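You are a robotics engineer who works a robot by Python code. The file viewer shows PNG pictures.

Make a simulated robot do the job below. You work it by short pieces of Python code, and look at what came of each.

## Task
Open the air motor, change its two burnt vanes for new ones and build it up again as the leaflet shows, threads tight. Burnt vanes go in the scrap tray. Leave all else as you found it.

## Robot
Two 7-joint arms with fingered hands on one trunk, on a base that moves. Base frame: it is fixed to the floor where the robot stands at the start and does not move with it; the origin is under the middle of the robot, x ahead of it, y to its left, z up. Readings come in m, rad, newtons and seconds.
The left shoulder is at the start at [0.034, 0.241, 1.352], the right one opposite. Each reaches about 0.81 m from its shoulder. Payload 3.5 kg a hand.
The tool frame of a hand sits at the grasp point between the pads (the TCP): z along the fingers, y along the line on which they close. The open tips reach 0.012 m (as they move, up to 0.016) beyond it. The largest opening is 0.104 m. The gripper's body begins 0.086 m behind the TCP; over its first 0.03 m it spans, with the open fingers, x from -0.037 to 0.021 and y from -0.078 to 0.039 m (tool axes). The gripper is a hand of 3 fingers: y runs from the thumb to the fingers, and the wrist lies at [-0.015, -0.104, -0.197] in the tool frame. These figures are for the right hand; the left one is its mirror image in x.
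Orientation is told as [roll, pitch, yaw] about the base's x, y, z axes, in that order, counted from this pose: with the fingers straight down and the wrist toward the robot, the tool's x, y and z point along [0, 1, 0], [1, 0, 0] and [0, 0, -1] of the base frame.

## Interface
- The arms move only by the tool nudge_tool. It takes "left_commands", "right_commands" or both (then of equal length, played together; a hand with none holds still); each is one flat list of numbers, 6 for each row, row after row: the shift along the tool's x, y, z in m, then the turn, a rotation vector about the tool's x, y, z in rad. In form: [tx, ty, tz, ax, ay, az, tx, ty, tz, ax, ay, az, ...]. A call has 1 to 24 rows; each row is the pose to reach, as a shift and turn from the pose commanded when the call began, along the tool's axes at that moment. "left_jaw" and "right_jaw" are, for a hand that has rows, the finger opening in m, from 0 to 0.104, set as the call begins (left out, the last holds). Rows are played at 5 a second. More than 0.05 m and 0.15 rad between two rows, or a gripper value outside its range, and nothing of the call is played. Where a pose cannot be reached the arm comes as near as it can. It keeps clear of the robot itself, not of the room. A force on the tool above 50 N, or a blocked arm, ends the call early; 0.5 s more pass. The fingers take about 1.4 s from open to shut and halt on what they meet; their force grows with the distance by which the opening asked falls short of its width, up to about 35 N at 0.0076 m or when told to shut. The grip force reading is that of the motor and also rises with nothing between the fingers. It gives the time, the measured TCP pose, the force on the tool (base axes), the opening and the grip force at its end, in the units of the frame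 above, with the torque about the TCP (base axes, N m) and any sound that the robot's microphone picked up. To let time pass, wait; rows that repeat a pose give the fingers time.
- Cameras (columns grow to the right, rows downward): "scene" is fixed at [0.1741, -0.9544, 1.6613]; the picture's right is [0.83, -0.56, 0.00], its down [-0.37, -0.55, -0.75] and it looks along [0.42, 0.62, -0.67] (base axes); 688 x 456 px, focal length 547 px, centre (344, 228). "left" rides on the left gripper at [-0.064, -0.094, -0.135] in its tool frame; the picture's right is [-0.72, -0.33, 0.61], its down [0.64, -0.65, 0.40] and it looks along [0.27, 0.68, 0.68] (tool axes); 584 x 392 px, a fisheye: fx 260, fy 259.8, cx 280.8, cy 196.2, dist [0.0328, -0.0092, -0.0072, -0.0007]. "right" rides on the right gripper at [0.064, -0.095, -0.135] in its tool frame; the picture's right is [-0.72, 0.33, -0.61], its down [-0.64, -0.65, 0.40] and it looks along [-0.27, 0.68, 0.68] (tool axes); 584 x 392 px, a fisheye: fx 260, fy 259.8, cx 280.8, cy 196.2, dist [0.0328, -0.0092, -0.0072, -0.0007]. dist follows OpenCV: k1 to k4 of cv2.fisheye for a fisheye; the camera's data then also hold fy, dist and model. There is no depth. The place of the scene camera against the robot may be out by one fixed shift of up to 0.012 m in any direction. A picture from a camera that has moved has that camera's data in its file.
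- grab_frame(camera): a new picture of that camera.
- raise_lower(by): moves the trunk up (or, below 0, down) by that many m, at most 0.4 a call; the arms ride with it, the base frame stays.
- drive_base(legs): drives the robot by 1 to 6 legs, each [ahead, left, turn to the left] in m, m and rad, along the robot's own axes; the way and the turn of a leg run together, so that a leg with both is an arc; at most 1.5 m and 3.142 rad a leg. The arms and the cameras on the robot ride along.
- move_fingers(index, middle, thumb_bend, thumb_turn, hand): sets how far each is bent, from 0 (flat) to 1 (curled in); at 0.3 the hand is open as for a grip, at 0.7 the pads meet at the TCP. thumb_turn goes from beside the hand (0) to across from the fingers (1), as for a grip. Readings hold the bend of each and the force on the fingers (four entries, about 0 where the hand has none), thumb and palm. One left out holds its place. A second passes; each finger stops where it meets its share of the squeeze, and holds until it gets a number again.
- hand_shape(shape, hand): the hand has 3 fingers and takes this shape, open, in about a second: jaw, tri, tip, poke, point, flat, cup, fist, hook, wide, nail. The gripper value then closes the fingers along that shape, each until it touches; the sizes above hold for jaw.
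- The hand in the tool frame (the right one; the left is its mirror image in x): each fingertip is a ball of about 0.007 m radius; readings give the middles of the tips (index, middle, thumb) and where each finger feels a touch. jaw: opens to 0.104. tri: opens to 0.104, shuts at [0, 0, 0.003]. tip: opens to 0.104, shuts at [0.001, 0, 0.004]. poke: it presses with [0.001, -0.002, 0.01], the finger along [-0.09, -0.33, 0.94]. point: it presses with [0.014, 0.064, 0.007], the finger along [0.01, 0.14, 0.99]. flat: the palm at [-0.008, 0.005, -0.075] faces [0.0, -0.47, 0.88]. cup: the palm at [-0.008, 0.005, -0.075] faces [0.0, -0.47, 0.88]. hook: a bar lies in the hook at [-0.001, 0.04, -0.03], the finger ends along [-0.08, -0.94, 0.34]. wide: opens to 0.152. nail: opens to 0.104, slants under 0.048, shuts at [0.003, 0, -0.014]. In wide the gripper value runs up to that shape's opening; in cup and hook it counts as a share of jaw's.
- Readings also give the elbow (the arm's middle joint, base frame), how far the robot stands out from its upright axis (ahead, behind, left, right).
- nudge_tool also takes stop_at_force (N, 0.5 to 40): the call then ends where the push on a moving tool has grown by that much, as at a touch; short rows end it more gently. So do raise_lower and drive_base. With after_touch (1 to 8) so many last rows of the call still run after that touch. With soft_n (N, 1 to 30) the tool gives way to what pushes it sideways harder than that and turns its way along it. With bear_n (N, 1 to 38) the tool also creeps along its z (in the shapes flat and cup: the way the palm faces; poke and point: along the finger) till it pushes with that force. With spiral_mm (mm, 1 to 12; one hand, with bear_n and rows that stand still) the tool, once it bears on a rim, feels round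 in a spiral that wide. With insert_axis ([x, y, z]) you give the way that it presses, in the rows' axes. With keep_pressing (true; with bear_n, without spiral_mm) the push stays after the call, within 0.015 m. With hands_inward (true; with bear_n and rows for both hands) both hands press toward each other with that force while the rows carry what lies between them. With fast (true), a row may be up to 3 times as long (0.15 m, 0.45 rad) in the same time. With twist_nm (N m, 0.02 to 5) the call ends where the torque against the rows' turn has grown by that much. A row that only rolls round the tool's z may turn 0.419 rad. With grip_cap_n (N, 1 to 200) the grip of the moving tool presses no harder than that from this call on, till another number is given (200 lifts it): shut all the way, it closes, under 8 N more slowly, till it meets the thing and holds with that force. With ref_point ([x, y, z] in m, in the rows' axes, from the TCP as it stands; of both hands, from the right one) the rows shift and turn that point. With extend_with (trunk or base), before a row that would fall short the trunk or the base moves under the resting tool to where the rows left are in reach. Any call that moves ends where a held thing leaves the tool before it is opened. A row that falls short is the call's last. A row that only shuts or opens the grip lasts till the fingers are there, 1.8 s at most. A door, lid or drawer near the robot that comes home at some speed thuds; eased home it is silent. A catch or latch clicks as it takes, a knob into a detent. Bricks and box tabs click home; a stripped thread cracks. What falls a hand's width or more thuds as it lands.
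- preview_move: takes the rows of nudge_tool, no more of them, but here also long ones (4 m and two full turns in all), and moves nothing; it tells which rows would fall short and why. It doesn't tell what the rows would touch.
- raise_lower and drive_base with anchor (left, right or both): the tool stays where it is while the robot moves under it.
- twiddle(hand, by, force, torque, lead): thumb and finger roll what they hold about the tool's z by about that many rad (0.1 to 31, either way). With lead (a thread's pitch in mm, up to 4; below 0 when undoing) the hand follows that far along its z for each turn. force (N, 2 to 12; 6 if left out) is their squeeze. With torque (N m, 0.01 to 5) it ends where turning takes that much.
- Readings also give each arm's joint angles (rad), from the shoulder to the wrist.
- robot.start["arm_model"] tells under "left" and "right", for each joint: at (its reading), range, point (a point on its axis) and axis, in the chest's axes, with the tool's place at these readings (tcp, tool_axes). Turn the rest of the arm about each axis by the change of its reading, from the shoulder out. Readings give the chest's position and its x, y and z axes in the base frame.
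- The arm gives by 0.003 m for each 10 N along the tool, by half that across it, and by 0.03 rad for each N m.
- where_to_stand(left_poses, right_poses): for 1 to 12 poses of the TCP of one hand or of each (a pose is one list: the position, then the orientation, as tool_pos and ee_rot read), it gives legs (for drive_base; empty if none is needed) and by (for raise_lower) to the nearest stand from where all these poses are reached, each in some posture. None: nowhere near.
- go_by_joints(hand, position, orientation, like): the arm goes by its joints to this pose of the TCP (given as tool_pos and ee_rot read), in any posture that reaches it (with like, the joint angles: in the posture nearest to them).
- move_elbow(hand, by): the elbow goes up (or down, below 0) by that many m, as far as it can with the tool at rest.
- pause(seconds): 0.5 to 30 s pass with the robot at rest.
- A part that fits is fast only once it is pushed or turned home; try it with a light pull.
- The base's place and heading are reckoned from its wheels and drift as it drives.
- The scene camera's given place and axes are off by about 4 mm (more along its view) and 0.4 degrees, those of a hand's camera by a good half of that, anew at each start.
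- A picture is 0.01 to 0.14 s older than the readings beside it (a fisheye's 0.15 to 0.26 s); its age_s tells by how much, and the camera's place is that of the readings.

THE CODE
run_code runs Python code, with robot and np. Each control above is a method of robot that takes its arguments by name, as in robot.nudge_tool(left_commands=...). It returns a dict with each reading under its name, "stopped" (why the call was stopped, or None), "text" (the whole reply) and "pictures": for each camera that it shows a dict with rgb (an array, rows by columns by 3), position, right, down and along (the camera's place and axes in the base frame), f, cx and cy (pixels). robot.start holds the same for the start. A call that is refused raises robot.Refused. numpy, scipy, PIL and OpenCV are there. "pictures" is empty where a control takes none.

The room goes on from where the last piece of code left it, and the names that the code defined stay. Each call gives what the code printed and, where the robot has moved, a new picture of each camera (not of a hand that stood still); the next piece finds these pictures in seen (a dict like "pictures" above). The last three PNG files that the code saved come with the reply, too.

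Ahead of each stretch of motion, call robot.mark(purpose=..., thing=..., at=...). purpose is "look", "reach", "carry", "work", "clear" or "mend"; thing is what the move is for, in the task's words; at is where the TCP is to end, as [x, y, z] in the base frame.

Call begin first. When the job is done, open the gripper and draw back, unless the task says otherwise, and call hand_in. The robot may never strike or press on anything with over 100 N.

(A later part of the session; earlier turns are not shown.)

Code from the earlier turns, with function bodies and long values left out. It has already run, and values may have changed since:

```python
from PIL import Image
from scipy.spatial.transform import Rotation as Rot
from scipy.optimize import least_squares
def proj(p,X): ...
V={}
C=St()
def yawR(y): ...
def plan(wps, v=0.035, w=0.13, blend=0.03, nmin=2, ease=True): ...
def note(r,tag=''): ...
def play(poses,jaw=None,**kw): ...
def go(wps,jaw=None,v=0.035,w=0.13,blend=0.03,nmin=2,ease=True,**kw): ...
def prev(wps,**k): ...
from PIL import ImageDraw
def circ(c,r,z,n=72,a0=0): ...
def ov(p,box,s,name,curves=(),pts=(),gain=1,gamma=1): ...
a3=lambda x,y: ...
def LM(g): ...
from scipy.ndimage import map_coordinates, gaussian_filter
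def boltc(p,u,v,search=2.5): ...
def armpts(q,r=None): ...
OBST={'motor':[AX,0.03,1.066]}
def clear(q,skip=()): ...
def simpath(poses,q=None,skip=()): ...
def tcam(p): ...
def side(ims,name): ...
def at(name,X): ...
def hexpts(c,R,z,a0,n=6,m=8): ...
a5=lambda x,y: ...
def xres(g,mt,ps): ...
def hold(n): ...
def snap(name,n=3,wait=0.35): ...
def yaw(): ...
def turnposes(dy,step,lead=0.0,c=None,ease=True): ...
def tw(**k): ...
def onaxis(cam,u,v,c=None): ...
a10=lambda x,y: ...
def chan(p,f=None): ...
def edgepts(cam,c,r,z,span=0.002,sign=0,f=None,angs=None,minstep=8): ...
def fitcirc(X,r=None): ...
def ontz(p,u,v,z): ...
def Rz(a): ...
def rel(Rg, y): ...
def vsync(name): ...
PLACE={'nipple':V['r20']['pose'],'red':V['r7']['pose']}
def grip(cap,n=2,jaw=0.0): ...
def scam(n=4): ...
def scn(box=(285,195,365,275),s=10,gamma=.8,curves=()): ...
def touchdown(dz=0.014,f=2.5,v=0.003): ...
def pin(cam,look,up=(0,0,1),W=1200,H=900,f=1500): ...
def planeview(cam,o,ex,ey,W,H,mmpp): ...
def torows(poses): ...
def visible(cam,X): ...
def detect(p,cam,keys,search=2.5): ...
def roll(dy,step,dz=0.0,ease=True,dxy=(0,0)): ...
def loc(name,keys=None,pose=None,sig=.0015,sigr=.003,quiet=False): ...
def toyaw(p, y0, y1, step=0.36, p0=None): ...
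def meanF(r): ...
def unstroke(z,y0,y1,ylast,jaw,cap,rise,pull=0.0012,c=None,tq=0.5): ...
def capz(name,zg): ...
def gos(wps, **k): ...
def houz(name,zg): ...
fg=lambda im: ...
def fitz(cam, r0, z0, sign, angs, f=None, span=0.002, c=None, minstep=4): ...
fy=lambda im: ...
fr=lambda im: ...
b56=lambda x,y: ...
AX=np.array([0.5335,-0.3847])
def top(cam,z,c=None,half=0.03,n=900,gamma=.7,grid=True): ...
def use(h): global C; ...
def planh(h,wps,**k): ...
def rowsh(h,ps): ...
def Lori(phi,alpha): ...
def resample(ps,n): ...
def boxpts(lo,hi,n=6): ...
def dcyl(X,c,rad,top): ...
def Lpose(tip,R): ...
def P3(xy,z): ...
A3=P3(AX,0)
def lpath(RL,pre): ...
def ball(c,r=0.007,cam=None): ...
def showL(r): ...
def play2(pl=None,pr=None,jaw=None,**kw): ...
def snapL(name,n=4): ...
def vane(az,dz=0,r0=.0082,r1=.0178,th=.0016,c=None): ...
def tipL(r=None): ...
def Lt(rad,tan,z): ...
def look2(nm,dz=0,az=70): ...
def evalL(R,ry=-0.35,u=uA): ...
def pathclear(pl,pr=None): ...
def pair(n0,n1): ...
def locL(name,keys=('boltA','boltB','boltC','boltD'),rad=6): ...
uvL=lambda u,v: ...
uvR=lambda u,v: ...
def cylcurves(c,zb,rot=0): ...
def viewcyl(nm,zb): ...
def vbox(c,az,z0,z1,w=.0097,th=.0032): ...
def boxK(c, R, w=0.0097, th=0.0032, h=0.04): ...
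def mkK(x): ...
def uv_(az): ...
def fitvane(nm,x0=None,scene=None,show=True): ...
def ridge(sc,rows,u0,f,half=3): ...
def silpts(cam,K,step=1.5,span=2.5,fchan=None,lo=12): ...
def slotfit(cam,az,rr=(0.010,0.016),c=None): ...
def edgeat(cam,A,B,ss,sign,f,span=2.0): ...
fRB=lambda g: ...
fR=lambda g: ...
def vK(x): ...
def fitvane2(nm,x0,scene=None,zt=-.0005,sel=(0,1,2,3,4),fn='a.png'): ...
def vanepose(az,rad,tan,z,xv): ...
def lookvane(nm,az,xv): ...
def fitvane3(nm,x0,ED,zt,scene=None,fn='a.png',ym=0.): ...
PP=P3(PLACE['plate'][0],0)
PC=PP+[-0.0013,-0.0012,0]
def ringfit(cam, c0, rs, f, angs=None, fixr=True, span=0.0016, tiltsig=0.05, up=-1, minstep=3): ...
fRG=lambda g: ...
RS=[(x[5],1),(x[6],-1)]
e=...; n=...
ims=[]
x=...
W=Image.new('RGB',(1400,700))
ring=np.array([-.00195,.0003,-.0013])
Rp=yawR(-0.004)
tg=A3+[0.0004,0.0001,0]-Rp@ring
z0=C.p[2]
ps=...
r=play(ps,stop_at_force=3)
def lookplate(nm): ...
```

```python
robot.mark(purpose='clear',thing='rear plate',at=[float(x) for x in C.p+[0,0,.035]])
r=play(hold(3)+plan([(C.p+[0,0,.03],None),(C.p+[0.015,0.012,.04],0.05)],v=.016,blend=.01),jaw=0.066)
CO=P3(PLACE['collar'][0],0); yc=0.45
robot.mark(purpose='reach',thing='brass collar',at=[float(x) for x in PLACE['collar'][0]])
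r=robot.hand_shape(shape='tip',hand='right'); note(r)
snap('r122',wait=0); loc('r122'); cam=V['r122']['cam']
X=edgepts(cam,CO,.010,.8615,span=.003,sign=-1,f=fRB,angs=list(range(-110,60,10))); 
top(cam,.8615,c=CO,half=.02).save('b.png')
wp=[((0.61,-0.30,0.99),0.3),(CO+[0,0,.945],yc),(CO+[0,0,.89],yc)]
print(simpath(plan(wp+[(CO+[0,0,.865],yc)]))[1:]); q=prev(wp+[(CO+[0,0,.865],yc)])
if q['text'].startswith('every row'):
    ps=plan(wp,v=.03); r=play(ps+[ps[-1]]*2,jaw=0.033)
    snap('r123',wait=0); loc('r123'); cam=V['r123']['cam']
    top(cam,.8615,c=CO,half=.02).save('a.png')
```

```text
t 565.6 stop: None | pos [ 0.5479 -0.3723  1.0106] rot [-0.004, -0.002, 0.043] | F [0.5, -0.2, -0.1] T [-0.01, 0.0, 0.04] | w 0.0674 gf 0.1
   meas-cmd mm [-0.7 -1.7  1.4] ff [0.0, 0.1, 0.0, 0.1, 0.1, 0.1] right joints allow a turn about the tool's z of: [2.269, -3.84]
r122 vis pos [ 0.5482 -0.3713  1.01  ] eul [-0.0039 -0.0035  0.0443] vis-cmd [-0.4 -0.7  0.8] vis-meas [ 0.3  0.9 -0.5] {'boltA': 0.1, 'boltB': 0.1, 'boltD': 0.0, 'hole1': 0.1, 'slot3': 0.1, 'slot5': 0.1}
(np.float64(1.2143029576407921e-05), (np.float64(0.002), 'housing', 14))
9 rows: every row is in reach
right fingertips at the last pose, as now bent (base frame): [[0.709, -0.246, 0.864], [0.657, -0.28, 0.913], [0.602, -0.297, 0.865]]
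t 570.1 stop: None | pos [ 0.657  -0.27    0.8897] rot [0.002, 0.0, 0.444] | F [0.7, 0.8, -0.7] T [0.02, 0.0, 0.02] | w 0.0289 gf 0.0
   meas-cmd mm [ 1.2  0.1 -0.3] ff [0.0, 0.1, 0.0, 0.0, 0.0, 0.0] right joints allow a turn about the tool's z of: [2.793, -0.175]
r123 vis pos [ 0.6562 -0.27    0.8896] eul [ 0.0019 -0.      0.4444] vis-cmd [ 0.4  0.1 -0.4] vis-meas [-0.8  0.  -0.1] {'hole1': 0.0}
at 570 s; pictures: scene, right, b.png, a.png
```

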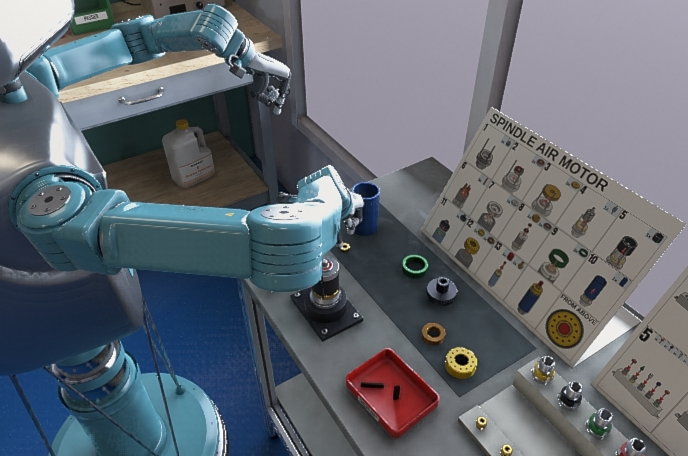

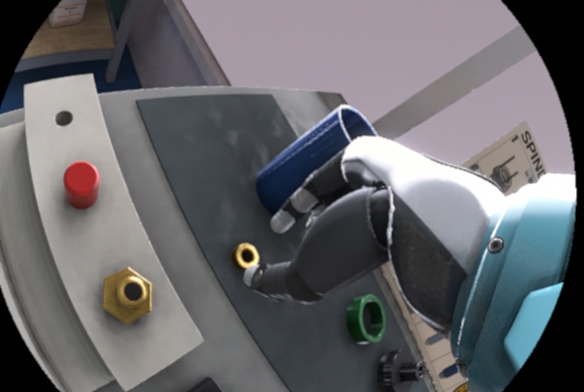

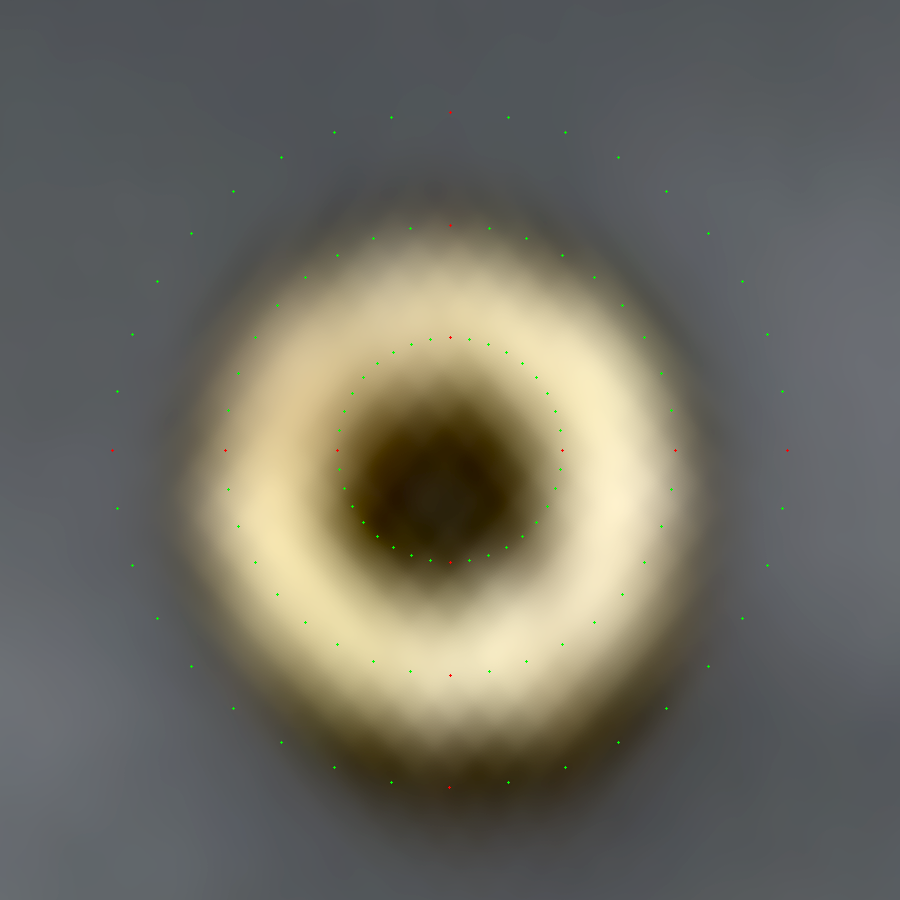

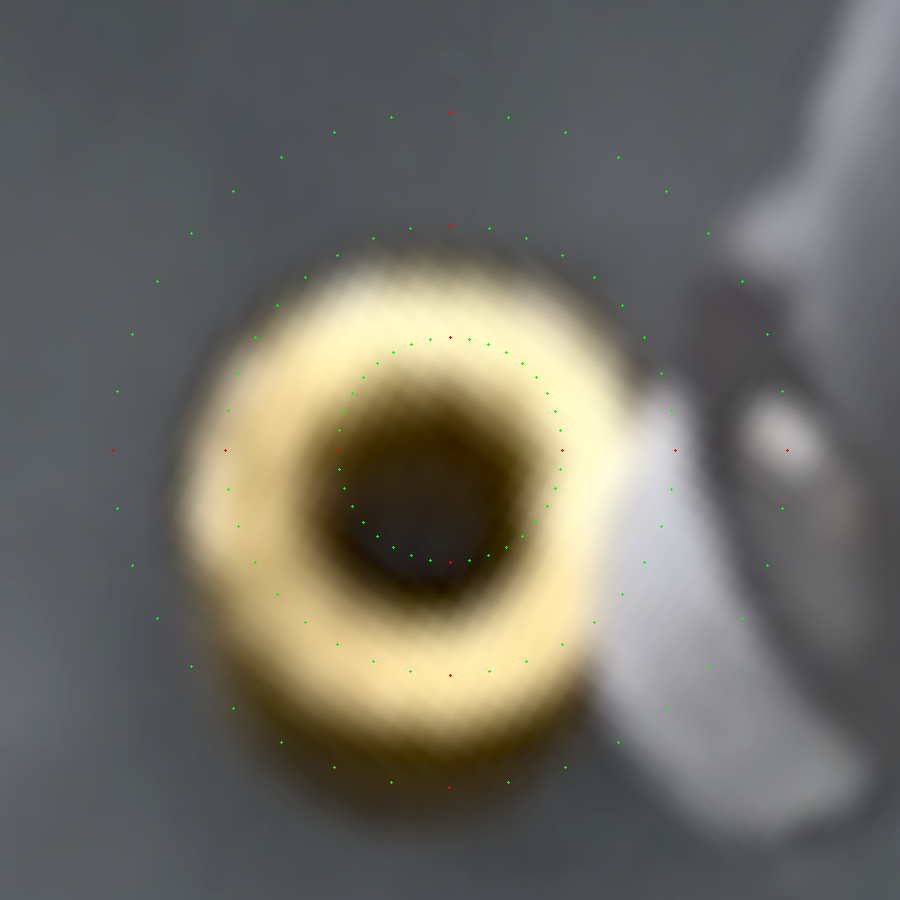

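```python
vsync('r123'); CC=CO+[-0.0020,0.0009,0]
tg=CC-yawR(yc)@np.array([0.0005,-0.0005,0])
r=go([(P3(tg,.868),yc),(P3(tg,.8625),yc)],v=.006,blend=.002,stop_at_force=2.0); print(r.get('right_touch'))
snap('r124',wait=0); loc('r124'); tc=tcam(V['r124'])
x,n,e=ringfit(tc,[0,0,.002],[(.0052,1)],lambda g:g[...,0],angs=list(range(0,360,15)),fixr=False,span=.003,tiltsig=.001); print((x*1000).round(1),n,e)
ov(tc,(225,205,305,285),11,'a.png',curves=[circ(x,x[5],x[2],24)],gamma=.8)
```

```text
t 572.6 stop: stopped in row 7 (right hand): the force on the tool changed by as much as was asked; the commanded pose now lies on the row's line, as far along as the tool got | pos [ 0.6551 -0.2699  0.8648] rot [0.001, 0.001, 0.454] | F [-0.4, -0.1, 0.0] T [0.01, -0.03, 0.04] | w 0.0356 gf 0.1
   meas-cmd mm [0. 0. 0.] ff [0.0, 0.0, 0.1, 0.1, 0.0, 0.0] right joints allow a turn about the tool's z of: [2.793, -0.175] / stopped in row 7 (right hand): the force on the tool changed by as much as was asked; the commanded pose now lies on the row's line, as far along as the tool got
None
r124 vis pos [ 0.6542 -0.2697  0.8648] eul [0.0009 0.0009 0.4544] vis-cmd [-0.9  0.2  0. ] vis-meas [-0.9  0.2  0. ] {'hole1': 0.0}
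[ 0.2 -1.1  2.  -0.1 -0.   5.5] 22 0.27
at 573 s; pictures: scene, right, a.png
```

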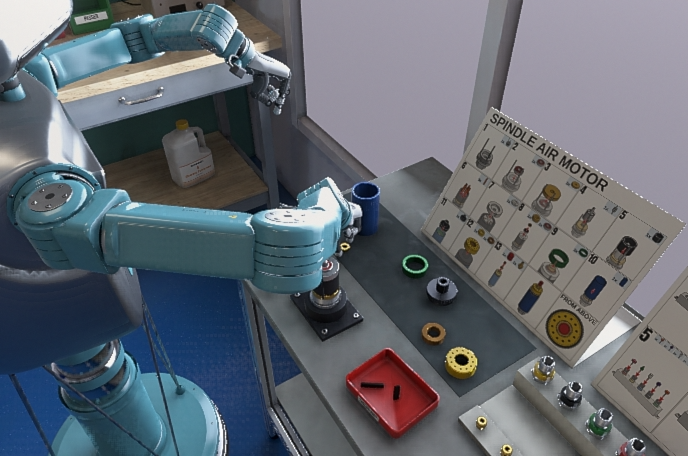

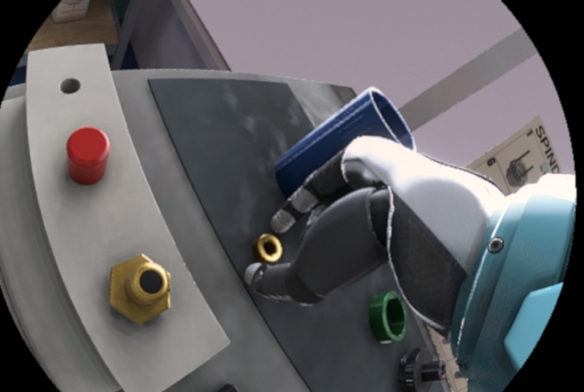

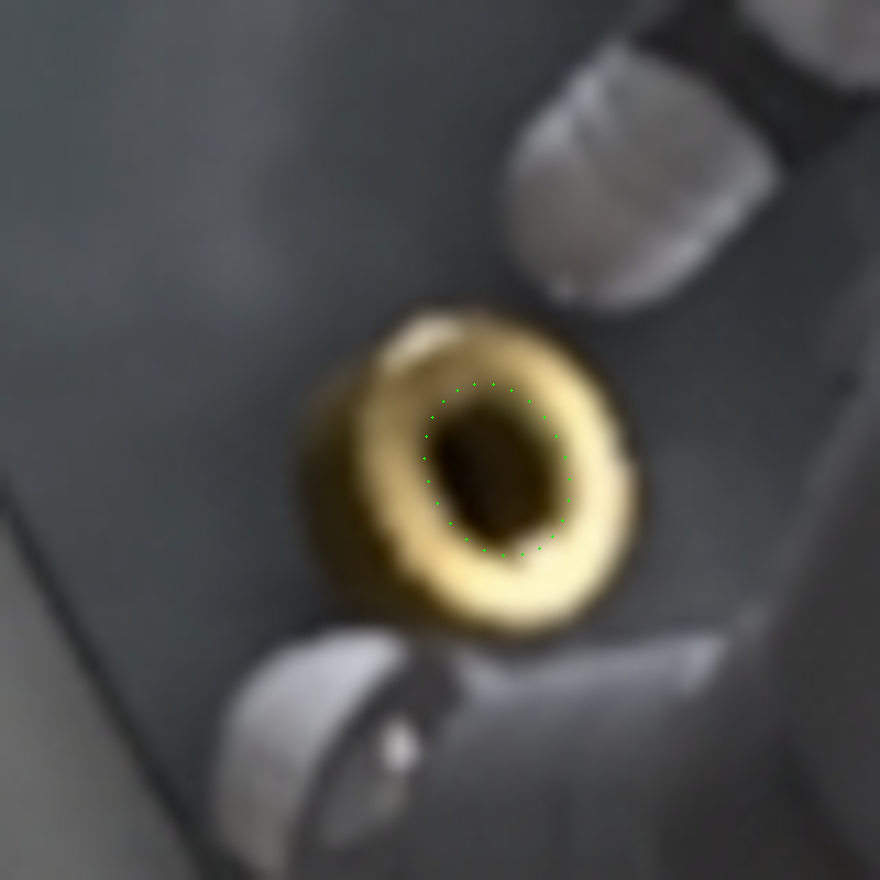

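```python
r=play(hold(6),jaw=0.0,grip_cap_n=8,bear_n=3); print(r['right_fingertips'],r.get('right_touch'))
robot.mark(purpose='carry',thing='brass collar',at=[float(x) for x in A3+[0,0,.982]])
ps=plan([(C.p+[0,0,.024],None)],v=.008); r=play(ps+[ps[-1]]); print(r['right_fingertips'],r.get('right_touch'))
snap('r125',wait=0); loc('r125'); tc=tcam(V['r125'])
ov(tc,(225,205,305,285),11,'a.png',gamma=.8)
```

```text
t 575.4 stop: None | pos [ 0.6554 -0.2703  0.8644] rot [0.001, -0.001, 0.454] | F [-0.1, -0.6, 5.8] T [-0.02, -0.04, -0.03] | w 0.0167 gf 8.8
   meas-cmd mm [0. 0. 0.] ff [10.6, 0.0, 0.0, 0.0, 8.0, 0.0] right joints allow a turn about the tool's z of: [2.967, -0.175]
[[0.0015, 0.0135, 0.004], [-0.0084, -0.0035, -0.0597], [0.0005, -0.0165, 0.0027]] [[0.0017, 0.0096, 0.0054], None, [-0.0006, -0.0109, 0.0036]]
t 576.8 stop: stopped in row 5 (right hand): the held thing left the tool; the commanded pose is now the measured one | pos [ 0.6546 -0.2697  0.8812] rot [0.001, 0.001, 0.454] | F [0.1, 0.3, 0.6] T [0.0, -0.04, 0.03] | w 0.0029 gf 0.1
   meas-cmd mm [0. 0. 0.] ff [0.0, 0.0, 0.0, 0.0, 0.0, 0.1] right joints allow a turn about the tool's z of: [2.793, -0.175] / stopped in row 5 (right hand): the held thing left the tool; the commanded pose is now the measured one
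[[0.0011, 0.0083, 0.005], [-0.0079, -0.0041, -0.0468], [-0.0001, -0.0086, 0.0027]] None
r125 vis pos [ 0.6545 -0.2699  0.881 ] eul [0.0009 0.001  0.4541] vis-cmd [-0.1 -0.2 -0.2] vis-meas [-0.1 -0.2 -0.2] {'hole1': 0.0}
at 577 s; pictures: scene, right, a.png
```

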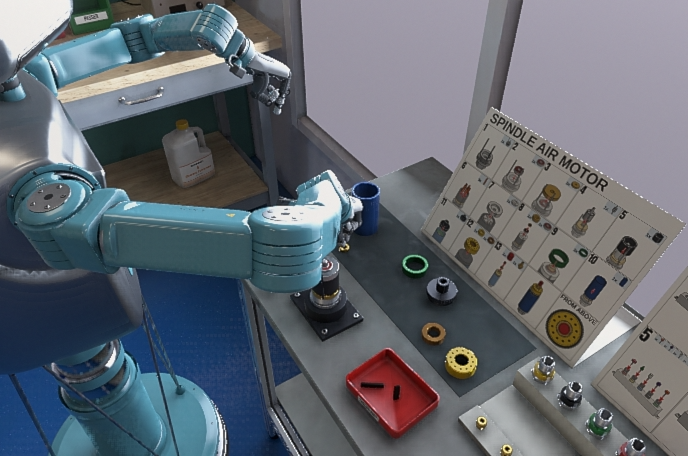

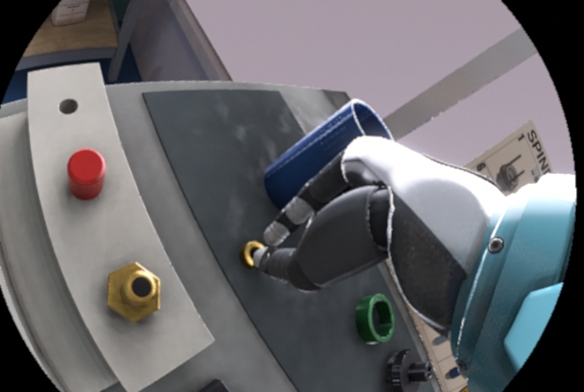

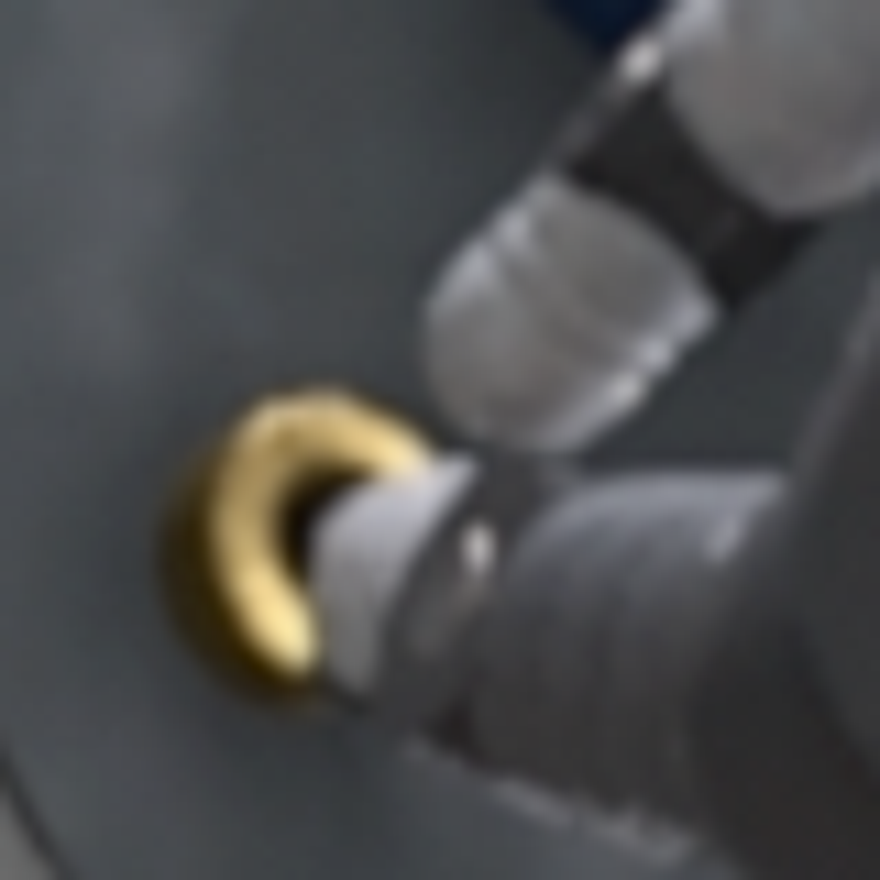

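```python
robot.mark(purpose='mend',thing='brass collar (slipped from the pinch)',at=[float(x) for x in CC+[0,0,.86]])
Ry=yawR(yc)
r=go([(P3(CC-Ry[:,1]*0.026,.906),yc)],v=.015)
r=robot.hand_shape(shape='nail',hand='right'); note(r); print(r['right_fingertips'],r['right_grip_width'])
ps=hold(3)+plan([(P3(CC-Ry[:,1]*0.015,.90),yc),(P3(CC,.885),yc),(P3(CC,.878),yc)],v=.008,blend=.008)
r=play(ps+[ps[-1]],jaw=0.031); print(r['right_fingertips'],r['right_bend'])
snap('r126',wait=0); loc('r126'); cam=V['r126']['cam']; tc=tcam(V['r126'])
top(cam,.861,c=CC,half=.02).save('b.png')
ov(tc,(215,190,325,300),8,'a.png',curves=[ball(t,cam=tc) for t in r['right_fingertips']],gamma=.8)
```

```text
t 578.3 stop: None | pos [ 0.6295 -0.2809  0.9053] rot [0.001, -0.001, 0.454] | F [-0.9, 0.1, -0.4] T [0.02, -0.04, -0.01] | w 0.0 gf 7.5
   meas-cmd mm [-0.9 -0.4 -0.7] ff [0.0, 0.0, 0.0, 0.0, 0.1, 0.0] right joints allow a turn about the tool's z of: [2.443, -0.175]
[[-0.0001, 0.0545, 0.0036], [-0.0091, -0.0044, -0.0482], [-0.0001, -0.0567, 0.0033]] 0.0947
t 583.4 stop: None | pos [ 0.6551 -0.27    0.8777] rot [0.001, -0.004, 0.456] | F [-1.4, -0.6, 0.9] T [0.05, -0.06, 0.02] | w 0.0319 gf 0.2
   meas-cmd mm [ 1.3 -0.8 -0.3] ff [1.2, 0.1, 0.1, 0.1, 0.0, 0.1] right joints allow a turn about the tool's z of: [2.793, -0.175]
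[[0.0023, 0.0223, -0.0145], [-0.0092, -0.0035, -0.047], [0.0016, -0.0247, -0.0149]] [0.7, 0.93, 0.5, 1.0]
r126 vis pos [ 0.6544 -0.2702  0.8774] eul [ 0.0008 -0.0041  0.4564] vis-cmd [ 0.6 -1.  -0.6] vis-meas [-0.7 -0.2 -0.3] {'hole1': 0.0}
at 583 s; pictures: scene, right, b.png, a.png
```

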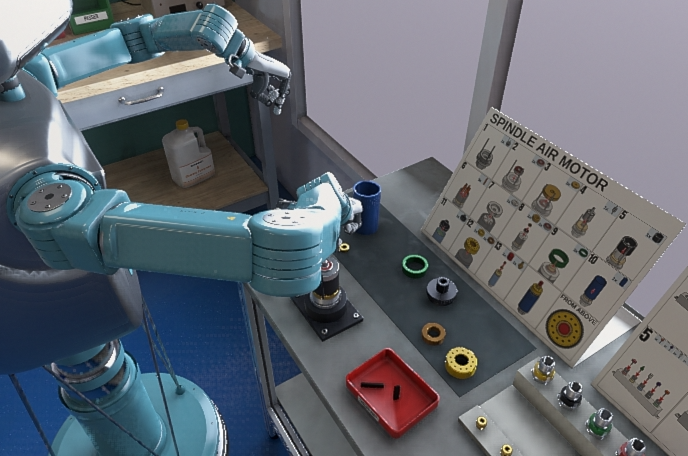

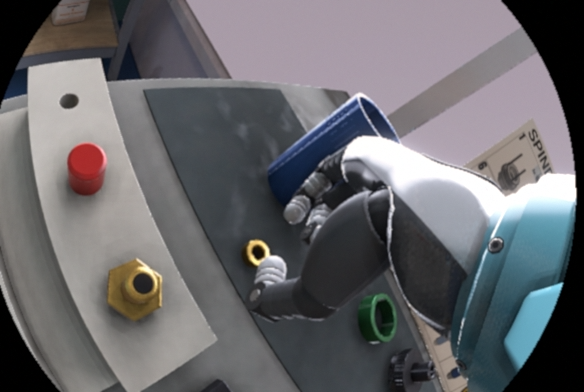

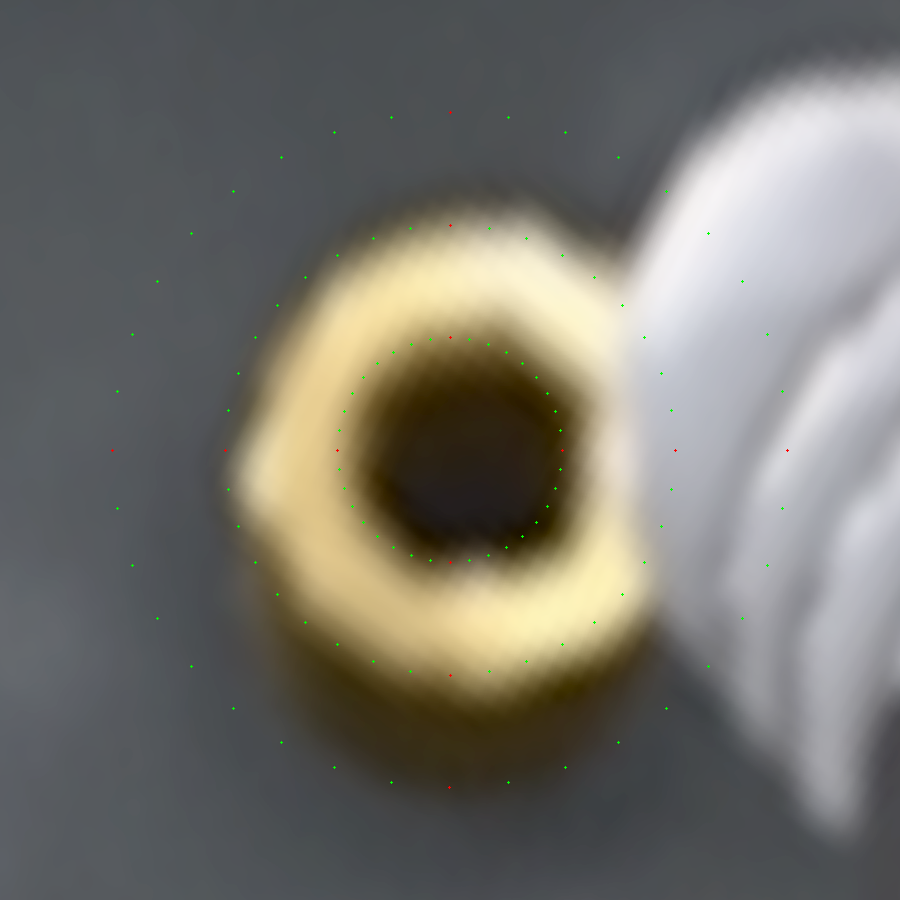

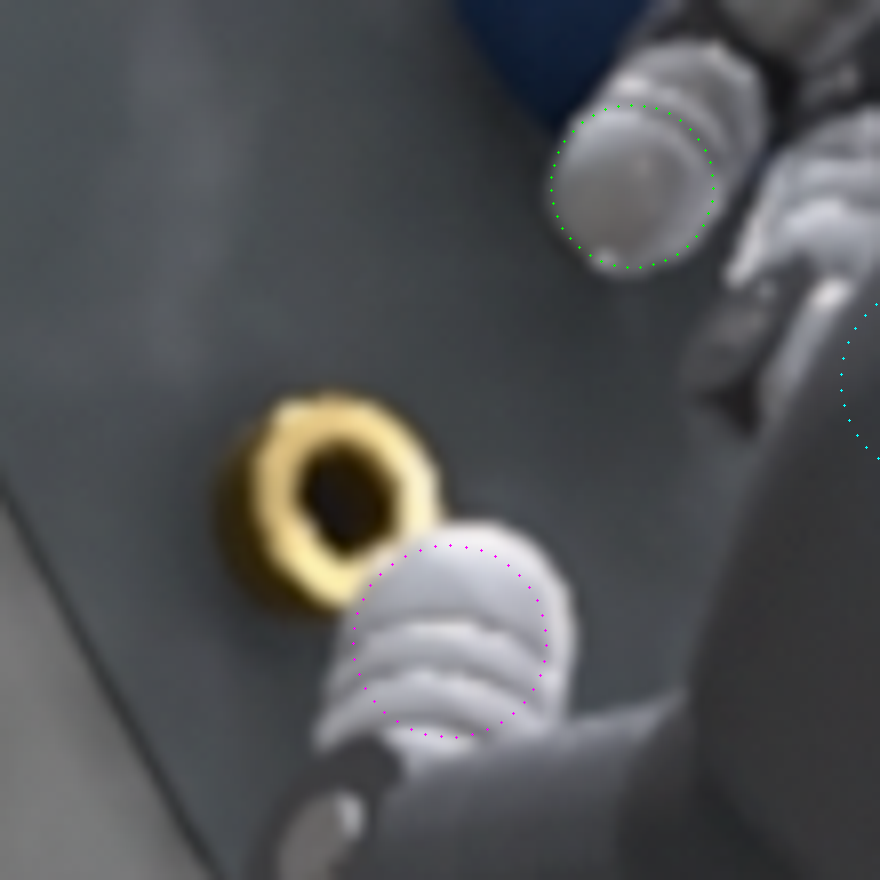

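```python
print(r.get('right_touch'), meanF(r))
s=scam(8); HO=P3(PLACE['housing'][0],0)
a=ov(V['s113'],(335,170,400,255),9,None,curves=[circ(HO,.0288,.963),circ(HO,.0288,.853)],gamma=.8); b=ov(s,(335,170,400,255),9,None,curves=[circ(HO,.0288,.963),circ(HO,.0288,.853)],gamma=.8)
W=Image.new('RGB',(a.width*2,a.height)); W.paste(a,(0,0)); W.paste(b,(a.width,0)); W.save('a.png')
a=ov(V['r125']['cam'],(250,80,420,220),4,None,curves=[circ(HO,.0288,.963),circ(HO,.0288,.853)],gamma=.7); b=ov(V['r126']['cam'],(250,80,420,220),4,None,curves=[circ(HO,.0288,.963),circ(HO,.0288,.853)],gamma=.7)
W=Image.new('RGB',(a.width*2,a.height)); W.paste(a,(0,0)); W.paste(b,(a.width,0)); W.save('b.png')
```

```text
[[0.0017, 0.0602, -0.0402], None, None] [-1.4 -0.6  0.9]
at 583 s; pictures: a.png, b.png
```

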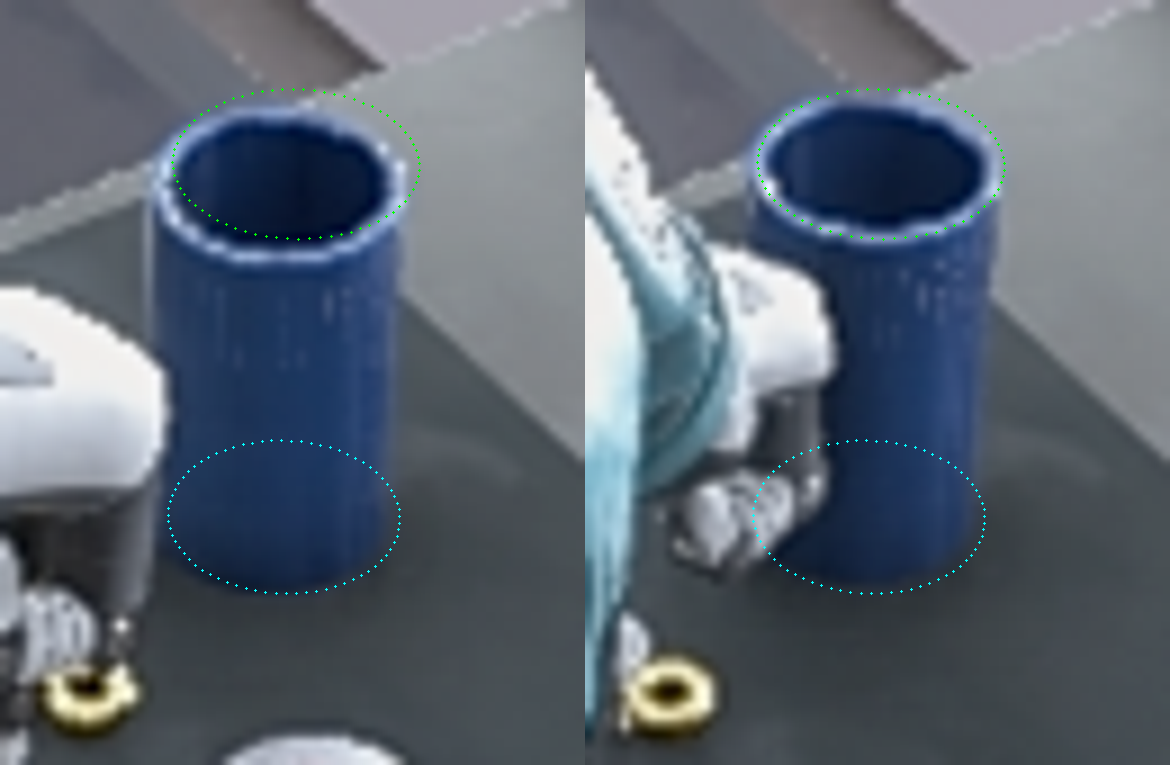

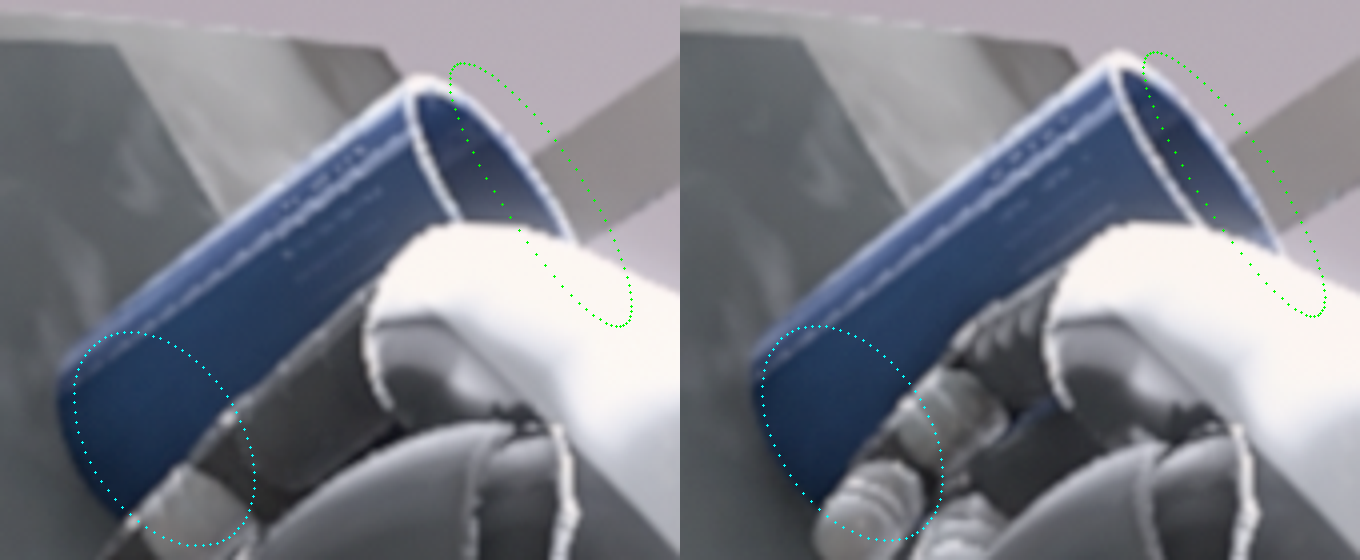

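```python
OBST['housing']=[np.array([0.7315,-0.2385]),0.029,0.963]
CC=CC+[0,-0.0008,0]
for yn in(-0.15,-0.3,-0.45):
    wp=[(C.p-Ry[:,1]*0.008,yc),(P3(CC,.875)-Ry[:,1]*0.005,(yc+yn)/2-.1),(P3(CC,.865),yn),(P3(CC,.845),yn)]
    ps=plan(wp,v=.01); q,e,w=simpath(ps,skip=('housing',)); print(yn,e,w,q); prev(wp)
```

```text
-0.15 3.483185210427092e-05 (np.float64(0.033), 'motor', 5) [ 1.3575  0.804  -1.5864  1.8668  0.5998 -1.2284  1.4216]
7 rows: every row is in reach
right fingertips at the last pose, as now bent (base frame): [[0.677, -0.271, 0.858], [0.649, -0.278, 0.891], [0.63, -0.265, 0.859]]
-0.3 3.482513510461005e-05 (np.float64(0.037), 'motor', 5) [ 1.3485  0.7585 -1.5732  1.8537  0.585  -1.3498  1.5554]
9 rows: every row is in reach
right fingertips at the last pose, as now bent (base frame): [[0.677, -0.275, 0.858], [0.648, -0.277, 0.891], [0.631, -0.262, 0.859]]
-0.45 3.4818661077530924e-05 (np.float64(0.039), 'motor', 8) [ 1.3486  0.7095 -1.5691  1.8278  0.5891 -1.4614  1.6841]
10 rows: every row is in reach
right fingertips at the last pose, as now bent (base frame): [[0.676, -0.278, 0.858], [0.646, -0.276, 0.891], [0.633, -0.259, 0.859]]
at 583 s; pictures: scene
```

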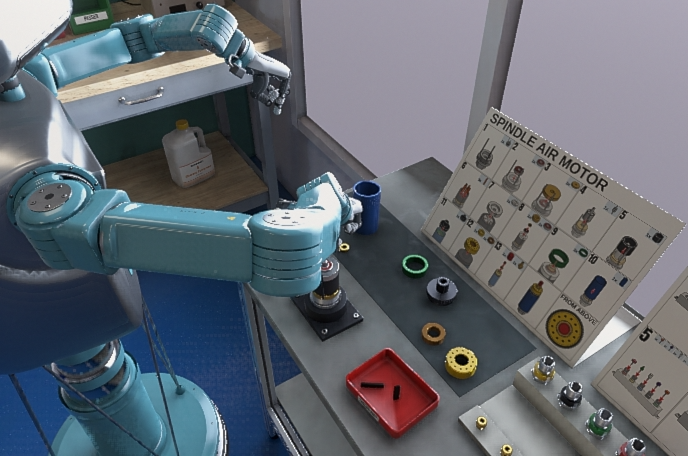

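```python
print(C.p, yaw(), CC, AX)
print(PLACE)
```

```text
[ 0.6538 -0.2692  0.878 ] 0.4499999999999999 [ 0.6538 -0.27    0.    ] [ 0.5335 -0.3847]
{'nipple': (array([ 0.5594, -0.2508,  0.904 ]), array([[-0.4849,  0.8745,  0.0109],
       [ 0.8743,  0.485 , -0.0179],
       [-0.021 ,  0.0009, -0.9998]])), 'red': (array([ 0.5609, -0.1908,  0.904 ]), array([[-0.2937,  0.9559,  0.0012],
       [ 0.9559,  0.2937, -0.0031],
       [-0.0034,  0.0003, -1.    ]])), 'yellow': (array([ 0.6556, -0.6256,  0.866 ]), array([[-0.   ,  1.   , -0.004],
       [ 1.   ,  0.   , -0.001],
       [-0.001, -0.004, -1.   ]])), 'muffler': (array([ 0.6579, -0.5499,  0.8643]), array([[-0.1514,  0.9885,  0.    ],
       [ 0.9885,  0.1514,  0.    ],
       [ 0.    ,  0.    , -1.    ]])), 'cap': (array([ 0.735 , -0.4847,  0.875 ]), array([[ 0.0968,  0.9953,  0.0036],
       [ 0.9953, -0.0968,  0.0057],
       [ 0.006 ,  0.003 , -1.    ]])), 'housing': (array([ 0.736 , -0.2387,  0.9472]), array([[-0.2936,  0.9559,  0.0046],
       [ 0.9559,  0.2936, -0.008 ],
       [-0.009 ,  0.002 , -1.    ]])), 'green': (array([ 0.7417, -0.3998,  0.8649]), array([[-0.004,  1.   ,  0.005],
       [ 1.   ,  0.004,  0.003],
       [ 0.003,  0.005, -1.   ]])), 'collar': (array([ 0.6558, -0.2701,  0.8651]), array([[-0.2907,  0.9568, -0.0008],
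       [ 0.9568,  0.2907, -0.0044],
       [-0.004 , -0.002 , -1.    ]])), 'plate': (array([ 0.6738, -0.3357,  0.8635]), array([[ 0.003,  1.   ,  0.003],
       [ 1.   , -0.003, -0.005],
       [-0.005,  0.003, -1.   ]])), 'cyl': (array([ 0.661 , -0.4653,  0.8796]), array([[-0.563 ,  0.8265, -0.0011],
       [ 0.8265,  0.563 ,  0.0017],
       [ 0.002 ,  0.    , -1.    ]]))}
at 583 s; pictures: none, as the robot has not moved
```

```python
p=snap('r127',wait=0)
Image.fromarray(p['rgb'].astype(np.uint8)).resize((1168,784),Image.BICUBIC).save('a.png')
s=robot.grab_frame(camera='scene')
im=s['pictures']['scene']['rgb']
Image.fromarray(im.astype(np.uint8)).resize((1376,912),Image.BICUBIC).save('b.png')
```

```text
at 583 s; pictures: a.png, b.png
```

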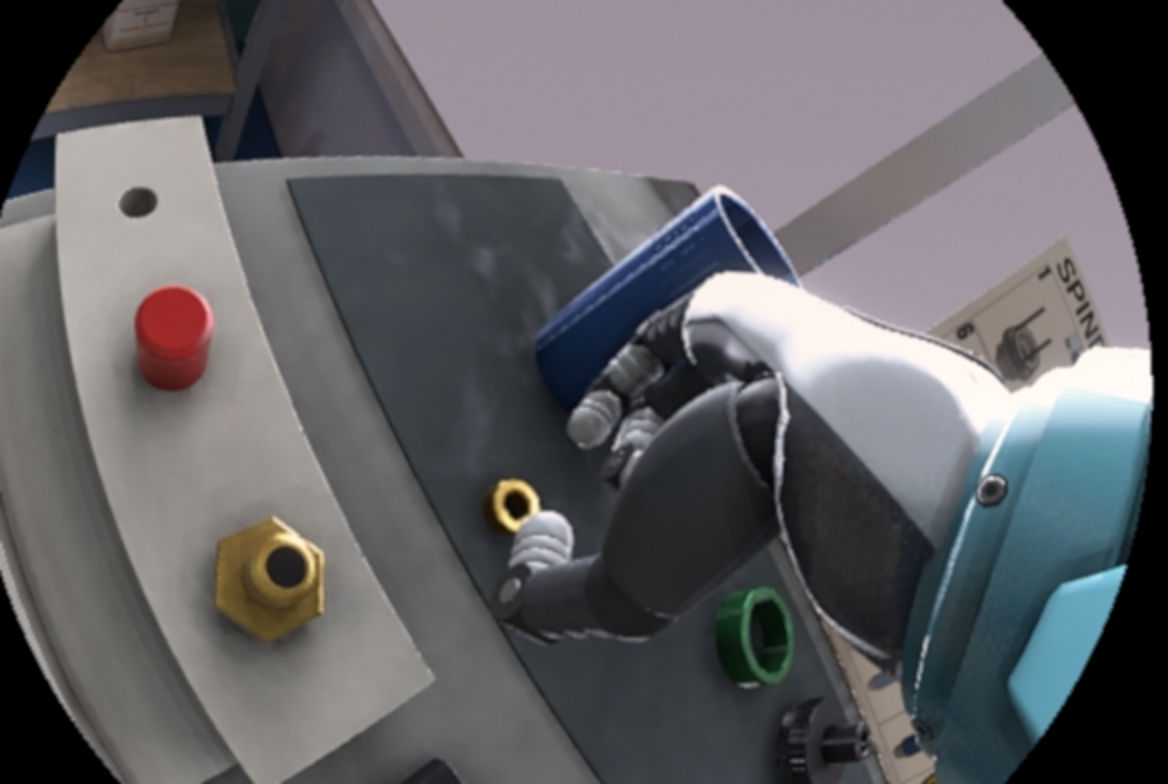

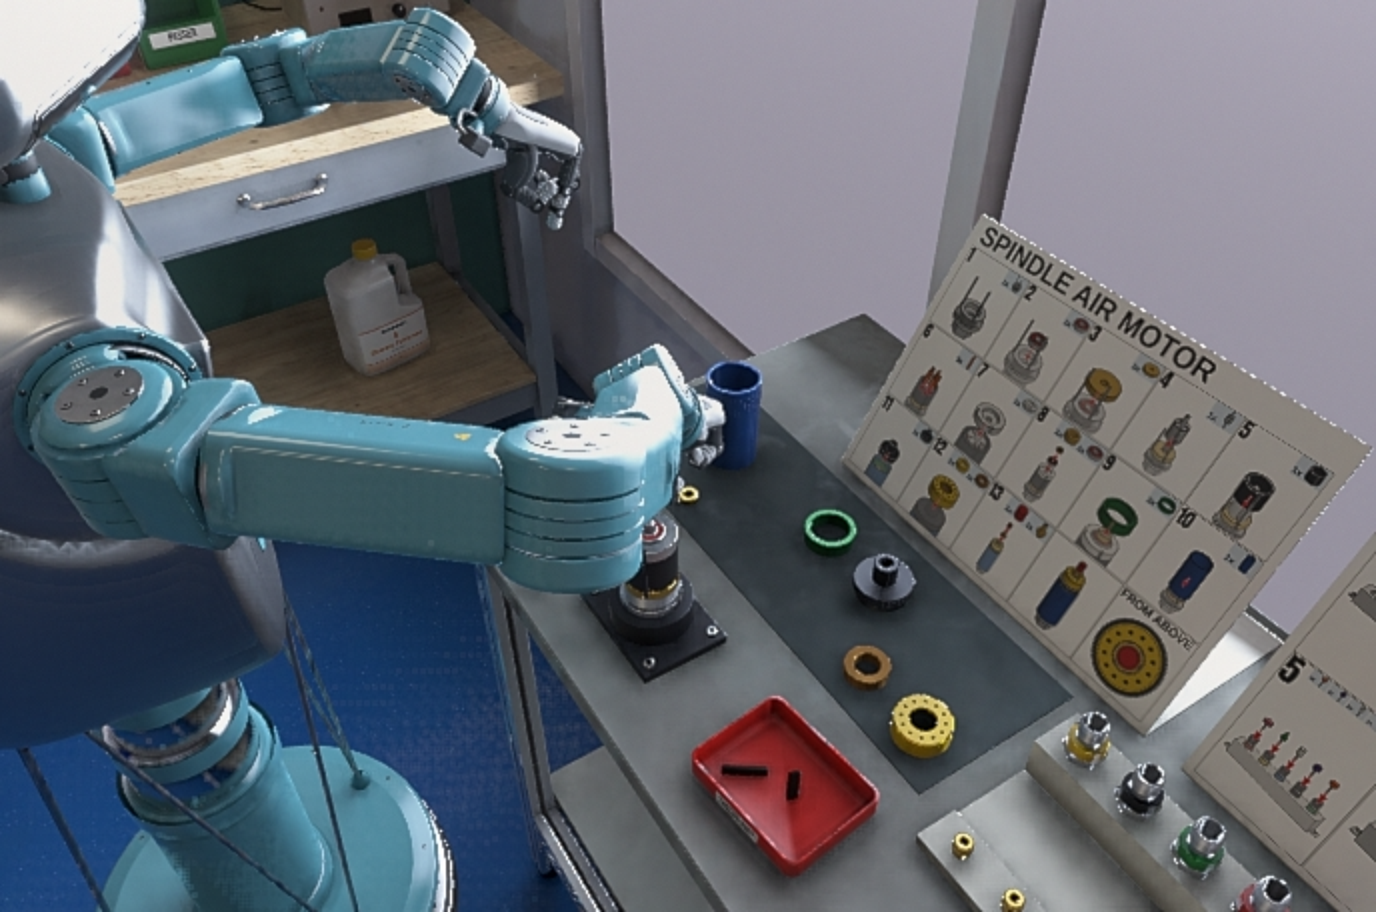

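```python
Ry=yawR(.45); yc=.45; yn=-0.3
Rn=yawR(yn)
cxy=CC[:2]-(Rn@np.array([0.002,-0.001,0]))[:2]
wp=[(C.p-Ry[:,1]*0.008,yc),(P3(cxy,.875)-Ry[:,1]*0.005,(yc+yn)/2-.1),(P3(cxy,.862),yn)]
print(simpath(plan(wp,v=.008,w=.09)))
r=prev(wp,v=.008,w=.09)
print(OBST)
```

```text
(array([ 1.36  ,  0.7741, -1.535 ,  1.8801,  0.6125, -1.3823,  1.5265]), np.float64(3.490524928614388e-05), (np.float64(0.004), 'housing', 14))
11 rows: every row is in reach
right fingertips at the last pose, as now bent (base frame): [[0.677, -0.277, 0.875], [0.648, -0.28, 0.908], [0.632, -0.264, 0.876]]
{'motor': [array([ 0.5335, -0.3847]), 0.026, 0.982], 'housing': [array([ 0.7315, -0.2385]), 0.029, 0.963]}
at 583 s; pictures: scene
```

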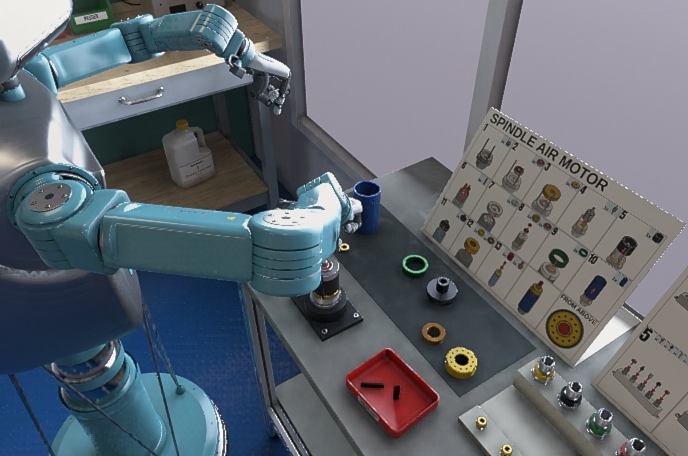

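```python
wp2=wp+[(P3(cxy,.844),yn)]
print(simpath(plan(wp2,v=.008,w=.09),skip=('housing',)))
```

```text
(array([ 1.3067,  0.7627, -1.522 ,  1.8517,  0.5686, -1.3604,  1.5258]), np.float64(3.490084733178495e-05), (np.float64(0.034), 'motor', 5))
at 583 s; pictures: none, as the robot has not moved
```

```python
robot.mark(purpose='mend',thing='brass collar',at=[float(cxy[0]),float(cxy[1]),0.86])
wp=[(C.p-Ry[:,1]*0.008,yc),(P3(cxy,.875)-Ry[:,1]*0.005,(yc+yn)/2-.1),(P3(cxy,.86),yn)]
r=gos(wp,v=.007,w=.09)
p=snap('r128',wait=0); print(r['right_fingertips'],r.get('right_touch'))
loc('r128')
Image.fromarray(p['rgb'].astype(np.uint8)).resize((1168,784),Image.BICUBIC).save('a.png')
```

```text
t 586.0 stop: None | pos [ 0.6541 -0.2727  0.8592] rot [0.004, -0.004, -0.298] | F [-0.3, -0.3, -0.8] T [-0.02, 0.0, -0.03] | w 0.0319 gf 0.1
   meas-cmd mm [-0.1 -0.5 -0.8] ff [0.1, 0.0, 0.1, 0.0, 0.0, 0.0] right joints allow a turn about the tool's z of: [2.094, -0.873]
[[0.0023, 0.0223, -0.0145], [-0.0092, -0.0035, -0.047], [0.0016, -0.0247, -0.0149]] None
r128 vis pos [ 0.6536 -0.2724  0.8589] eul [ 0.0041 -0.0041 -0.2982] vis-cmd [-0.6 -0.2 -1.1] vis-meas [-0.5  0.3 -0.3] {'boltD': 0.0}
at 586 s; pictures: scene, right, a.png
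```

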